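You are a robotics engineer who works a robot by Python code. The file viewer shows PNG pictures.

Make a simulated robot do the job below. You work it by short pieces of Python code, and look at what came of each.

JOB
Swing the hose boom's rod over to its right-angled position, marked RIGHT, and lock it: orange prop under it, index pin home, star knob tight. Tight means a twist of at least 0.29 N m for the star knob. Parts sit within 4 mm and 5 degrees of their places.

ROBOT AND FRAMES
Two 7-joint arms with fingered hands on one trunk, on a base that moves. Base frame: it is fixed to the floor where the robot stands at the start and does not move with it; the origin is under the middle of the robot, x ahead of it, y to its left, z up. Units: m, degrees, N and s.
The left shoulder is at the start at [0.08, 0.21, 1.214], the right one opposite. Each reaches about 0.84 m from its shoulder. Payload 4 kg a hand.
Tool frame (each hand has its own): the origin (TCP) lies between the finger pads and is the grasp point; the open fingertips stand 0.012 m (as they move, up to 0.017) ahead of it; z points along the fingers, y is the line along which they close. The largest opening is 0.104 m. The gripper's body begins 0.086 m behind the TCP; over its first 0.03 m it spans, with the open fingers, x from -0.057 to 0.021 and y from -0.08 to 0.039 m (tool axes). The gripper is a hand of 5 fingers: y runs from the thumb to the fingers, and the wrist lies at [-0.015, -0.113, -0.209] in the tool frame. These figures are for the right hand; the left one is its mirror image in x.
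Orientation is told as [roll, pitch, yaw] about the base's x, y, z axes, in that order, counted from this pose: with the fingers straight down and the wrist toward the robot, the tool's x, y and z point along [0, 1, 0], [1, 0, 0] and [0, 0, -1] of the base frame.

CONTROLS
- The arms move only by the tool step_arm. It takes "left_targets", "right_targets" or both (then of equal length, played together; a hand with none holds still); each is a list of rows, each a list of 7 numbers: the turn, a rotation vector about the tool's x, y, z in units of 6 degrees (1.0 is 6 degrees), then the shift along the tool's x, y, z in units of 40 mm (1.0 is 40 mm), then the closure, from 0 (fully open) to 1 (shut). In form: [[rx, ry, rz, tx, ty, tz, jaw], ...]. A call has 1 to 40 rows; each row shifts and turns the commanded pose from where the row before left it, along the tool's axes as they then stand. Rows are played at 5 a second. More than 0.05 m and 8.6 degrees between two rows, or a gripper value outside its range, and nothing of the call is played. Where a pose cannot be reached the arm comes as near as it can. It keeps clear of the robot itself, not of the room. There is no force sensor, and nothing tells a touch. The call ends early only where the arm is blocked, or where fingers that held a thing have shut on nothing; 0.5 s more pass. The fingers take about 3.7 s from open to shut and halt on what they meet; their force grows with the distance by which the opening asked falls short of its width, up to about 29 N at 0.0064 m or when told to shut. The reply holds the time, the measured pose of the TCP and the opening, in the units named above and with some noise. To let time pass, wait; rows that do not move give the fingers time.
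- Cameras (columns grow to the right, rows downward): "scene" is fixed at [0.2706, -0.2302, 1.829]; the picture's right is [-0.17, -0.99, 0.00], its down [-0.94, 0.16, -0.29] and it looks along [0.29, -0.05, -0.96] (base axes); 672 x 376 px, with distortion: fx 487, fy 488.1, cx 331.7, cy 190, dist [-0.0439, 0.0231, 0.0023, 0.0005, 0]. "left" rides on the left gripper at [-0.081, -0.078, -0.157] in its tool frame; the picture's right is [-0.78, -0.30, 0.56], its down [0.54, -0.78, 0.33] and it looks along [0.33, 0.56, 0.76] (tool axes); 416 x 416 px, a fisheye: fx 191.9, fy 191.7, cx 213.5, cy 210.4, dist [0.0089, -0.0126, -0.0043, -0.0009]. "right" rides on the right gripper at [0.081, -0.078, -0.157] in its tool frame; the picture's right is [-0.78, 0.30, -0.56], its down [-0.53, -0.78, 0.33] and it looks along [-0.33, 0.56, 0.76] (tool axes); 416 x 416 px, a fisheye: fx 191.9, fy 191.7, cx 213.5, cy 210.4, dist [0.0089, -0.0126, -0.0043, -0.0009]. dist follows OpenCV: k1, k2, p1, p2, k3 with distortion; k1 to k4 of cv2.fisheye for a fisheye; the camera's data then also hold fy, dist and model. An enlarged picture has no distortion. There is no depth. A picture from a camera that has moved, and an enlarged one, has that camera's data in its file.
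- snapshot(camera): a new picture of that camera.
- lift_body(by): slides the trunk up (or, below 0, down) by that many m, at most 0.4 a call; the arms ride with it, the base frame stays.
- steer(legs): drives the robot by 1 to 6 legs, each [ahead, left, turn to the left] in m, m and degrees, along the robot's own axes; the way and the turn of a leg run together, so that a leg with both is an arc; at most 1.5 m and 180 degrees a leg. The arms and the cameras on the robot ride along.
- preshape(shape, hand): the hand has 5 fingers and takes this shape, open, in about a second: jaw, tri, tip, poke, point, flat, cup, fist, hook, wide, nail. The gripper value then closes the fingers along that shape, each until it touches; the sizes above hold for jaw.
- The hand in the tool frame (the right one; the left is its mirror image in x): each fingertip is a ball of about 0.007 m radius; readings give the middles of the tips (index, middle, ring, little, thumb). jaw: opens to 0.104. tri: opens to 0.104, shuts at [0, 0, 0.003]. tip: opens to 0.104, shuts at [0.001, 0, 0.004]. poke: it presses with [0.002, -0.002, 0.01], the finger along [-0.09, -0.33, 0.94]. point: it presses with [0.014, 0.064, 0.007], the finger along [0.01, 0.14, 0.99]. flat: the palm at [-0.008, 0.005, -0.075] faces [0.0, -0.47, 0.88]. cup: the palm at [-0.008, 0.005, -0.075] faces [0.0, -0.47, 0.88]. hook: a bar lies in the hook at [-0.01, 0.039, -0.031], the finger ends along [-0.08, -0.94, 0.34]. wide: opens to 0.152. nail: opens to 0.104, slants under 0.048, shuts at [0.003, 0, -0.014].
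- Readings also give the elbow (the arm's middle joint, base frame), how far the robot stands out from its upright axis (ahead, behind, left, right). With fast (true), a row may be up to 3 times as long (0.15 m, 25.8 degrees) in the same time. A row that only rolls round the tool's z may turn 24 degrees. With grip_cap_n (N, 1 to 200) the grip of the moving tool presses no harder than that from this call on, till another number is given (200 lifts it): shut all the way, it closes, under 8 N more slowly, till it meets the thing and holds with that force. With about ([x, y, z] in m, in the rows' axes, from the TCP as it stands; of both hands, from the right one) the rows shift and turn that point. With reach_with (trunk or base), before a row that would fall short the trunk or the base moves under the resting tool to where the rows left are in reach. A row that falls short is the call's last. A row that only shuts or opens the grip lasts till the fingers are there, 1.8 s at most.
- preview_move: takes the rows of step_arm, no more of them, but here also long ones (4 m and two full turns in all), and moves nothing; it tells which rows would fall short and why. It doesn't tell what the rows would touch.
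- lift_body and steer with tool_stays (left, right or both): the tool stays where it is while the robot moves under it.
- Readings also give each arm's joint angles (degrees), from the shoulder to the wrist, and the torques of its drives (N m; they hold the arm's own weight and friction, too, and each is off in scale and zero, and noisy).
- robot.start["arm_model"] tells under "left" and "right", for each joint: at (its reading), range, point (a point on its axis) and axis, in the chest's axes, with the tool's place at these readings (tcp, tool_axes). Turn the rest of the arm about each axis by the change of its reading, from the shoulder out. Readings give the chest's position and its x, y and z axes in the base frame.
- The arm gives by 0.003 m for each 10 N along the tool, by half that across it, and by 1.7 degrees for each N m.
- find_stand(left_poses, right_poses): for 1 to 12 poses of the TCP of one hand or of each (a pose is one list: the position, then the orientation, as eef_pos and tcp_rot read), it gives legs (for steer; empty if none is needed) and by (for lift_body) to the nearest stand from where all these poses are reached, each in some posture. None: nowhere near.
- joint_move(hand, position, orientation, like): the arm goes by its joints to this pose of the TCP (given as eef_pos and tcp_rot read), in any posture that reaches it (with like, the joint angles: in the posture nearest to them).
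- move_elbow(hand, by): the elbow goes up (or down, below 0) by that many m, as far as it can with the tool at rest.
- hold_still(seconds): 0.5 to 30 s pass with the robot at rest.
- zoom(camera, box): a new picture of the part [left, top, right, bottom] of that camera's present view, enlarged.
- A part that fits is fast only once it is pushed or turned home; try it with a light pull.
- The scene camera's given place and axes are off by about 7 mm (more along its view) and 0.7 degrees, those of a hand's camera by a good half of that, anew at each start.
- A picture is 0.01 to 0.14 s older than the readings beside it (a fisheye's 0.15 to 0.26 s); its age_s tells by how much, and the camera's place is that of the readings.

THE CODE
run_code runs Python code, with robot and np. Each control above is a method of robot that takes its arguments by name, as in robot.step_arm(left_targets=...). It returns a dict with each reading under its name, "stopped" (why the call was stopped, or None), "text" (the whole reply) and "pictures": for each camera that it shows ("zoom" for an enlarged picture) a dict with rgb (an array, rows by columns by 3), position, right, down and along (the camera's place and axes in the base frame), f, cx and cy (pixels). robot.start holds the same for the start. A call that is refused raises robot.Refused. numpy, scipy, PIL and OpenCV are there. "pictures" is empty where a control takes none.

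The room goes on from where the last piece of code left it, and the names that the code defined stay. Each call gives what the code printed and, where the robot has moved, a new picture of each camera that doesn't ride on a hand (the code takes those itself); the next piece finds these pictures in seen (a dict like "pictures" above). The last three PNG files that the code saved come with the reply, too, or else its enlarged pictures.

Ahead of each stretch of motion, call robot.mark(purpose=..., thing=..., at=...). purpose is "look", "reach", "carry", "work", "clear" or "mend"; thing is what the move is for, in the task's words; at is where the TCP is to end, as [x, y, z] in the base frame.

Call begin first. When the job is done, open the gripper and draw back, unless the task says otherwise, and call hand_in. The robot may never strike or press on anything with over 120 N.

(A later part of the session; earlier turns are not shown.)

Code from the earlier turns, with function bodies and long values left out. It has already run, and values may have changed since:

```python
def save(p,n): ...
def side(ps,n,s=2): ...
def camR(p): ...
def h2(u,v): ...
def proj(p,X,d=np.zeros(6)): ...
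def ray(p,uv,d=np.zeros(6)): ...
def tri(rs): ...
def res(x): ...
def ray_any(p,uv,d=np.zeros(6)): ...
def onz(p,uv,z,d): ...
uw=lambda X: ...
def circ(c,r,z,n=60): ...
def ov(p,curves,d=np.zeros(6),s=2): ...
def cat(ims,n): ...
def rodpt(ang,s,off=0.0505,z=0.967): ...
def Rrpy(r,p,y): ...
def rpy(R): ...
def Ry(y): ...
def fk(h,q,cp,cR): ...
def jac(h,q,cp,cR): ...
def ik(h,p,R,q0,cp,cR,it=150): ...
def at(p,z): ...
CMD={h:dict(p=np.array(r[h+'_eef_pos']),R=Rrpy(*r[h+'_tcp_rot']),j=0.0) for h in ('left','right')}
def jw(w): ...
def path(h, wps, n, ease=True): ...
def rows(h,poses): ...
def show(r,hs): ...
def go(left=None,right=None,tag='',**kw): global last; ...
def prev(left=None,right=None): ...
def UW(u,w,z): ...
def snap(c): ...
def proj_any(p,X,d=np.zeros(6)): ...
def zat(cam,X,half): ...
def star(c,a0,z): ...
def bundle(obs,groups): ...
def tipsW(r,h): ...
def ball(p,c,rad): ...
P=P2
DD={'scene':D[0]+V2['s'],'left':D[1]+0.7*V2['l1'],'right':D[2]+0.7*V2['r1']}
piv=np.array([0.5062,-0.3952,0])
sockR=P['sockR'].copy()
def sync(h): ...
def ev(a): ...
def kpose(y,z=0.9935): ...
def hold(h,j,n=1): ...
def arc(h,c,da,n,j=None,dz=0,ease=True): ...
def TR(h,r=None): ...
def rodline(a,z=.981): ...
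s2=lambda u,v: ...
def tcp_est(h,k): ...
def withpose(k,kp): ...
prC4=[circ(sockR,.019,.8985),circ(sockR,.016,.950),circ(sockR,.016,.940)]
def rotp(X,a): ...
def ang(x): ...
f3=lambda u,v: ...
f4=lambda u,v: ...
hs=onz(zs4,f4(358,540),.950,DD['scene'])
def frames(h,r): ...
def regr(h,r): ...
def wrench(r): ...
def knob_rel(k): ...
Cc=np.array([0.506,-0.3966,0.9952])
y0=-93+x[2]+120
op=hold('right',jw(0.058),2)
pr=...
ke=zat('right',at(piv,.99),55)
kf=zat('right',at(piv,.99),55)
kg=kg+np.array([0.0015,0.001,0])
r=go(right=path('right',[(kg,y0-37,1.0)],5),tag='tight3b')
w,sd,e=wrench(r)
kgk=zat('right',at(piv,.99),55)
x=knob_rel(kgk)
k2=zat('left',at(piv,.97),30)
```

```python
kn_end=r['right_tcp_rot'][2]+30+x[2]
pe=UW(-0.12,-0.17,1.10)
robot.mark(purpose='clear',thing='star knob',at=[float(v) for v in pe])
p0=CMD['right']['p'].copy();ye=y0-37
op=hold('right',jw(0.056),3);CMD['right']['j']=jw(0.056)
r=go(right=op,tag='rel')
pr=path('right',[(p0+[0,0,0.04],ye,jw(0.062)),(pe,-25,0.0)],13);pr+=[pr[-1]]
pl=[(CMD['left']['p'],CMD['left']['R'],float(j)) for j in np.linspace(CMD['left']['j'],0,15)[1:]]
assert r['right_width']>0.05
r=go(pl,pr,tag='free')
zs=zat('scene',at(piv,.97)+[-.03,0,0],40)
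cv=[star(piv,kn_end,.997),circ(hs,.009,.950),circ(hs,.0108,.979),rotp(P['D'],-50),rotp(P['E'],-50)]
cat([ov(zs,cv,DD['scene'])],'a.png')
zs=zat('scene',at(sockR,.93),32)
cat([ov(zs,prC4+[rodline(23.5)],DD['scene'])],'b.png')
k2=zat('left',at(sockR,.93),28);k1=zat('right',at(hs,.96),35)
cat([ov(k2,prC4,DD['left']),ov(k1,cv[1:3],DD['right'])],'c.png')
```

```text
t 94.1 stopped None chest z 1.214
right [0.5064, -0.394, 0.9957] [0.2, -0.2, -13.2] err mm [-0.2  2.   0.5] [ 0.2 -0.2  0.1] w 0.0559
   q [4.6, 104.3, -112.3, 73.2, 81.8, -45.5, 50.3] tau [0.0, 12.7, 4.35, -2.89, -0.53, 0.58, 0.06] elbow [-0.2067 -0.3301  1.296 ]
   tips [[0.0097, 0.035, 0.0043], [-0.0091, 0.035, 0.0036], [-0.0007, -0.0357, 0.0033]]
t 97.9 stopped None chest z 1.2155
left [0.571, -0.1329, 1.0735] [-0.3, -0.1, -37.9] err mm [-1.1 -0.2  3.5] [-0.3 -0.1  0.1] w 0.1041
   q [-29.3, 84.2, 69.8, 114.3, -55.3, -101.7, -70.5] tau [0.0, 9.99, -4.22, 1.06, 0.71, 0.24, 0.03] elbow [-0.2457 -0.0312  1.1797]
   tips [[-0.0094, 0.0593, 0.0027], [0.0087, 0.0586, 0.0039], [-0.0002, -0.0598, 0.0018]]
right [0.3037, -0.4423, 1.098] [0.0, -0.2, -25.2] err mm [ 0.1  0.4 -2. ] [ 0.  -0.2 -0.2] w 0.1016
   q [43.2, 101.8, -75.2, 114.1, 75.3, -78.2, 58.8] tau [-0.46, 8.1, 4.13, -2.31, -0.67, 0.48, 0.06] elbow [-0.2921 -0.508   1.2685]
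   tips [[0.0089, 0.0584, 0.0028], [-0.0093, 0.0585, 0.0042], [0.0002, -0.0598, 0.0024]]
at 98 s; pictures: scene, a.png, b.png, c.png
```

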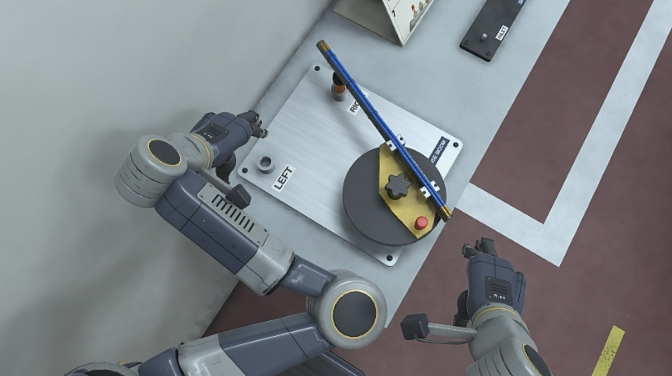

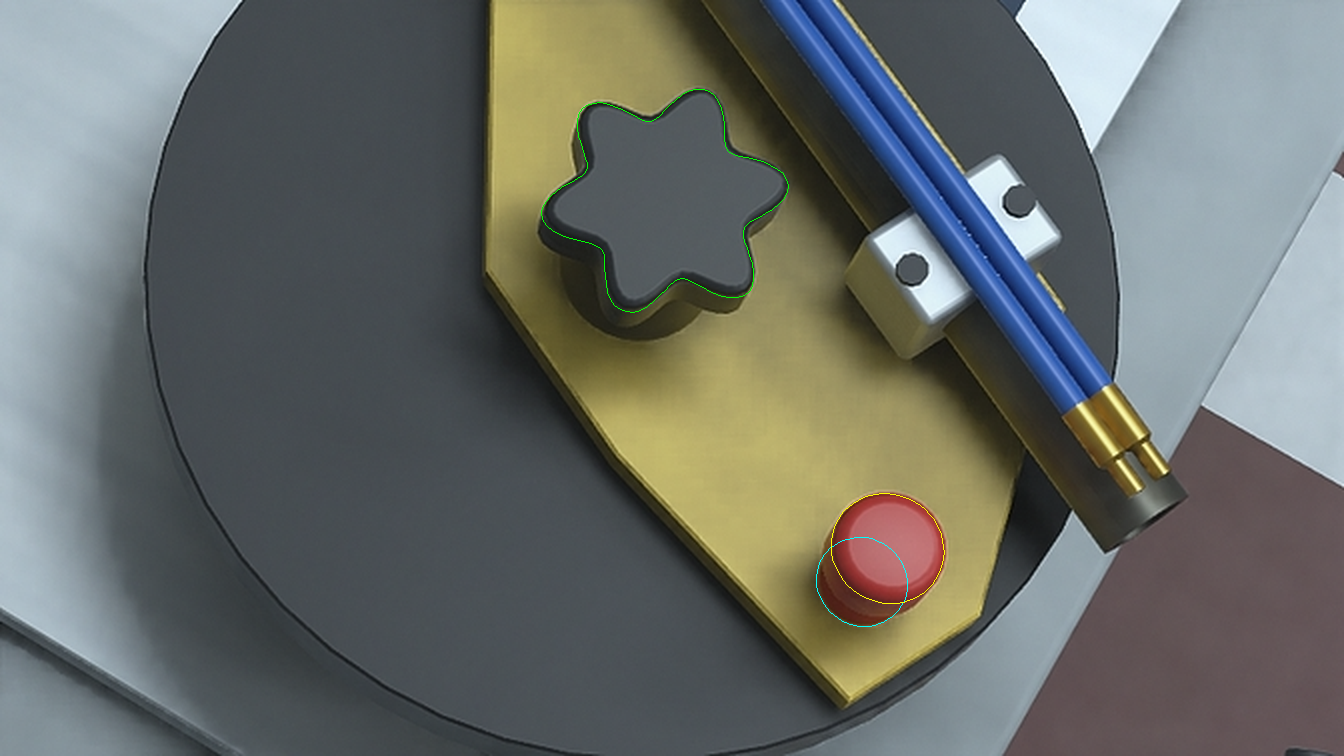

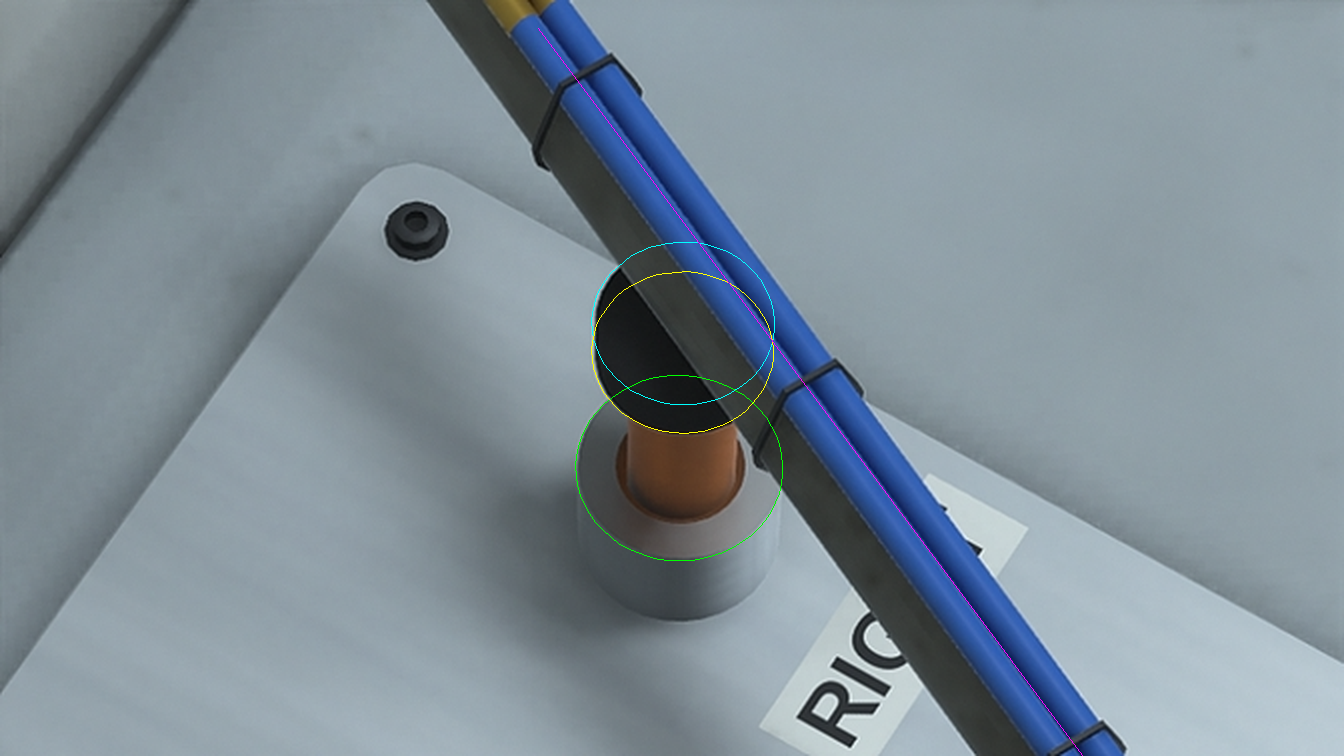

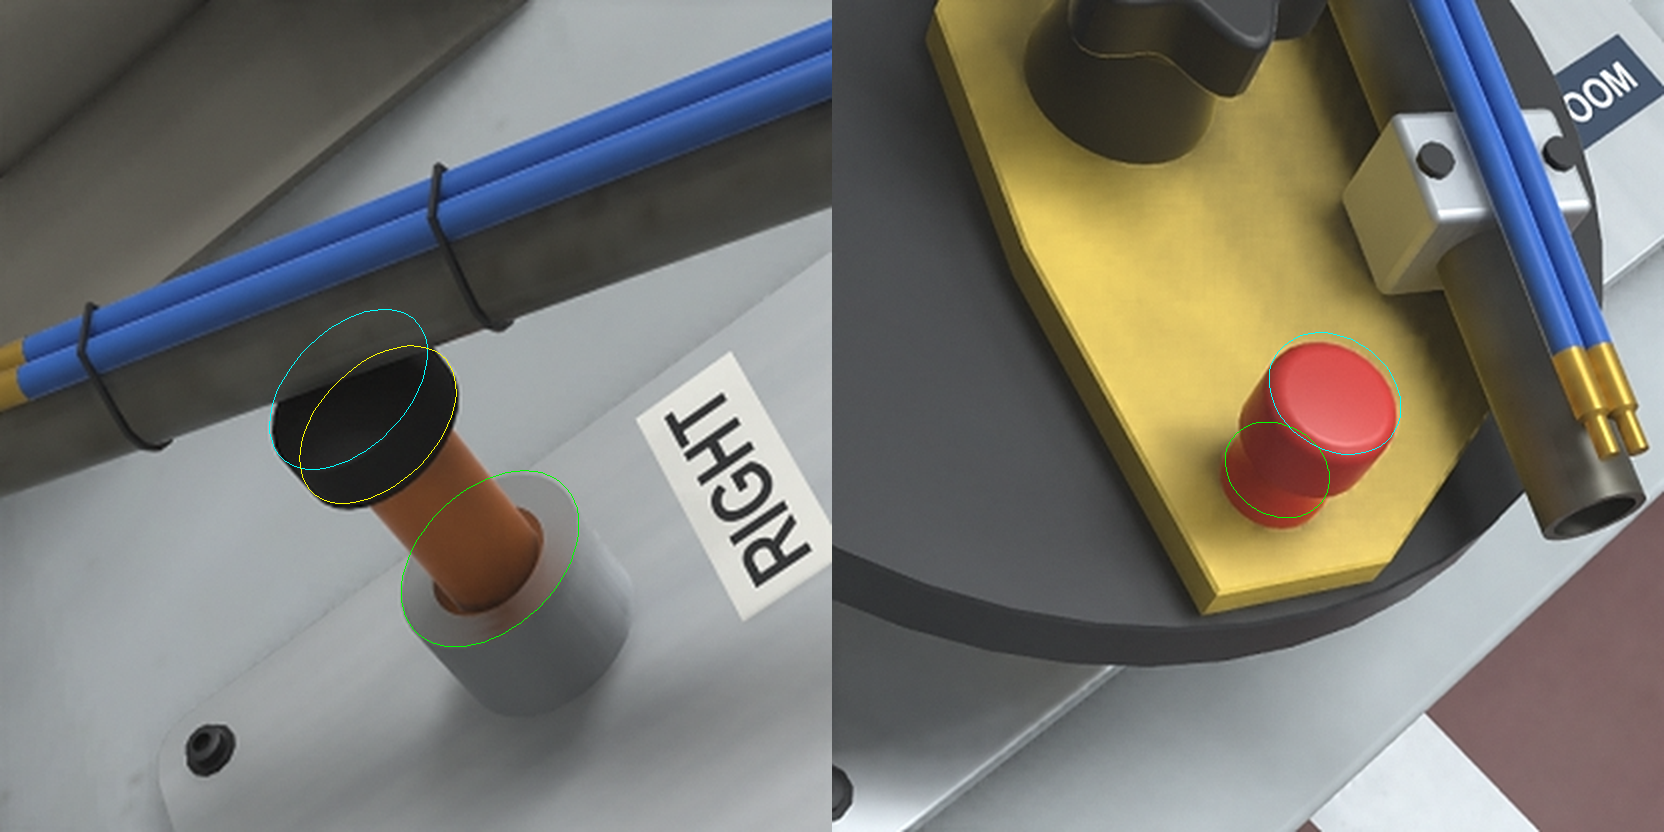

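Request:
hand_in()

```text
Handed in.
```

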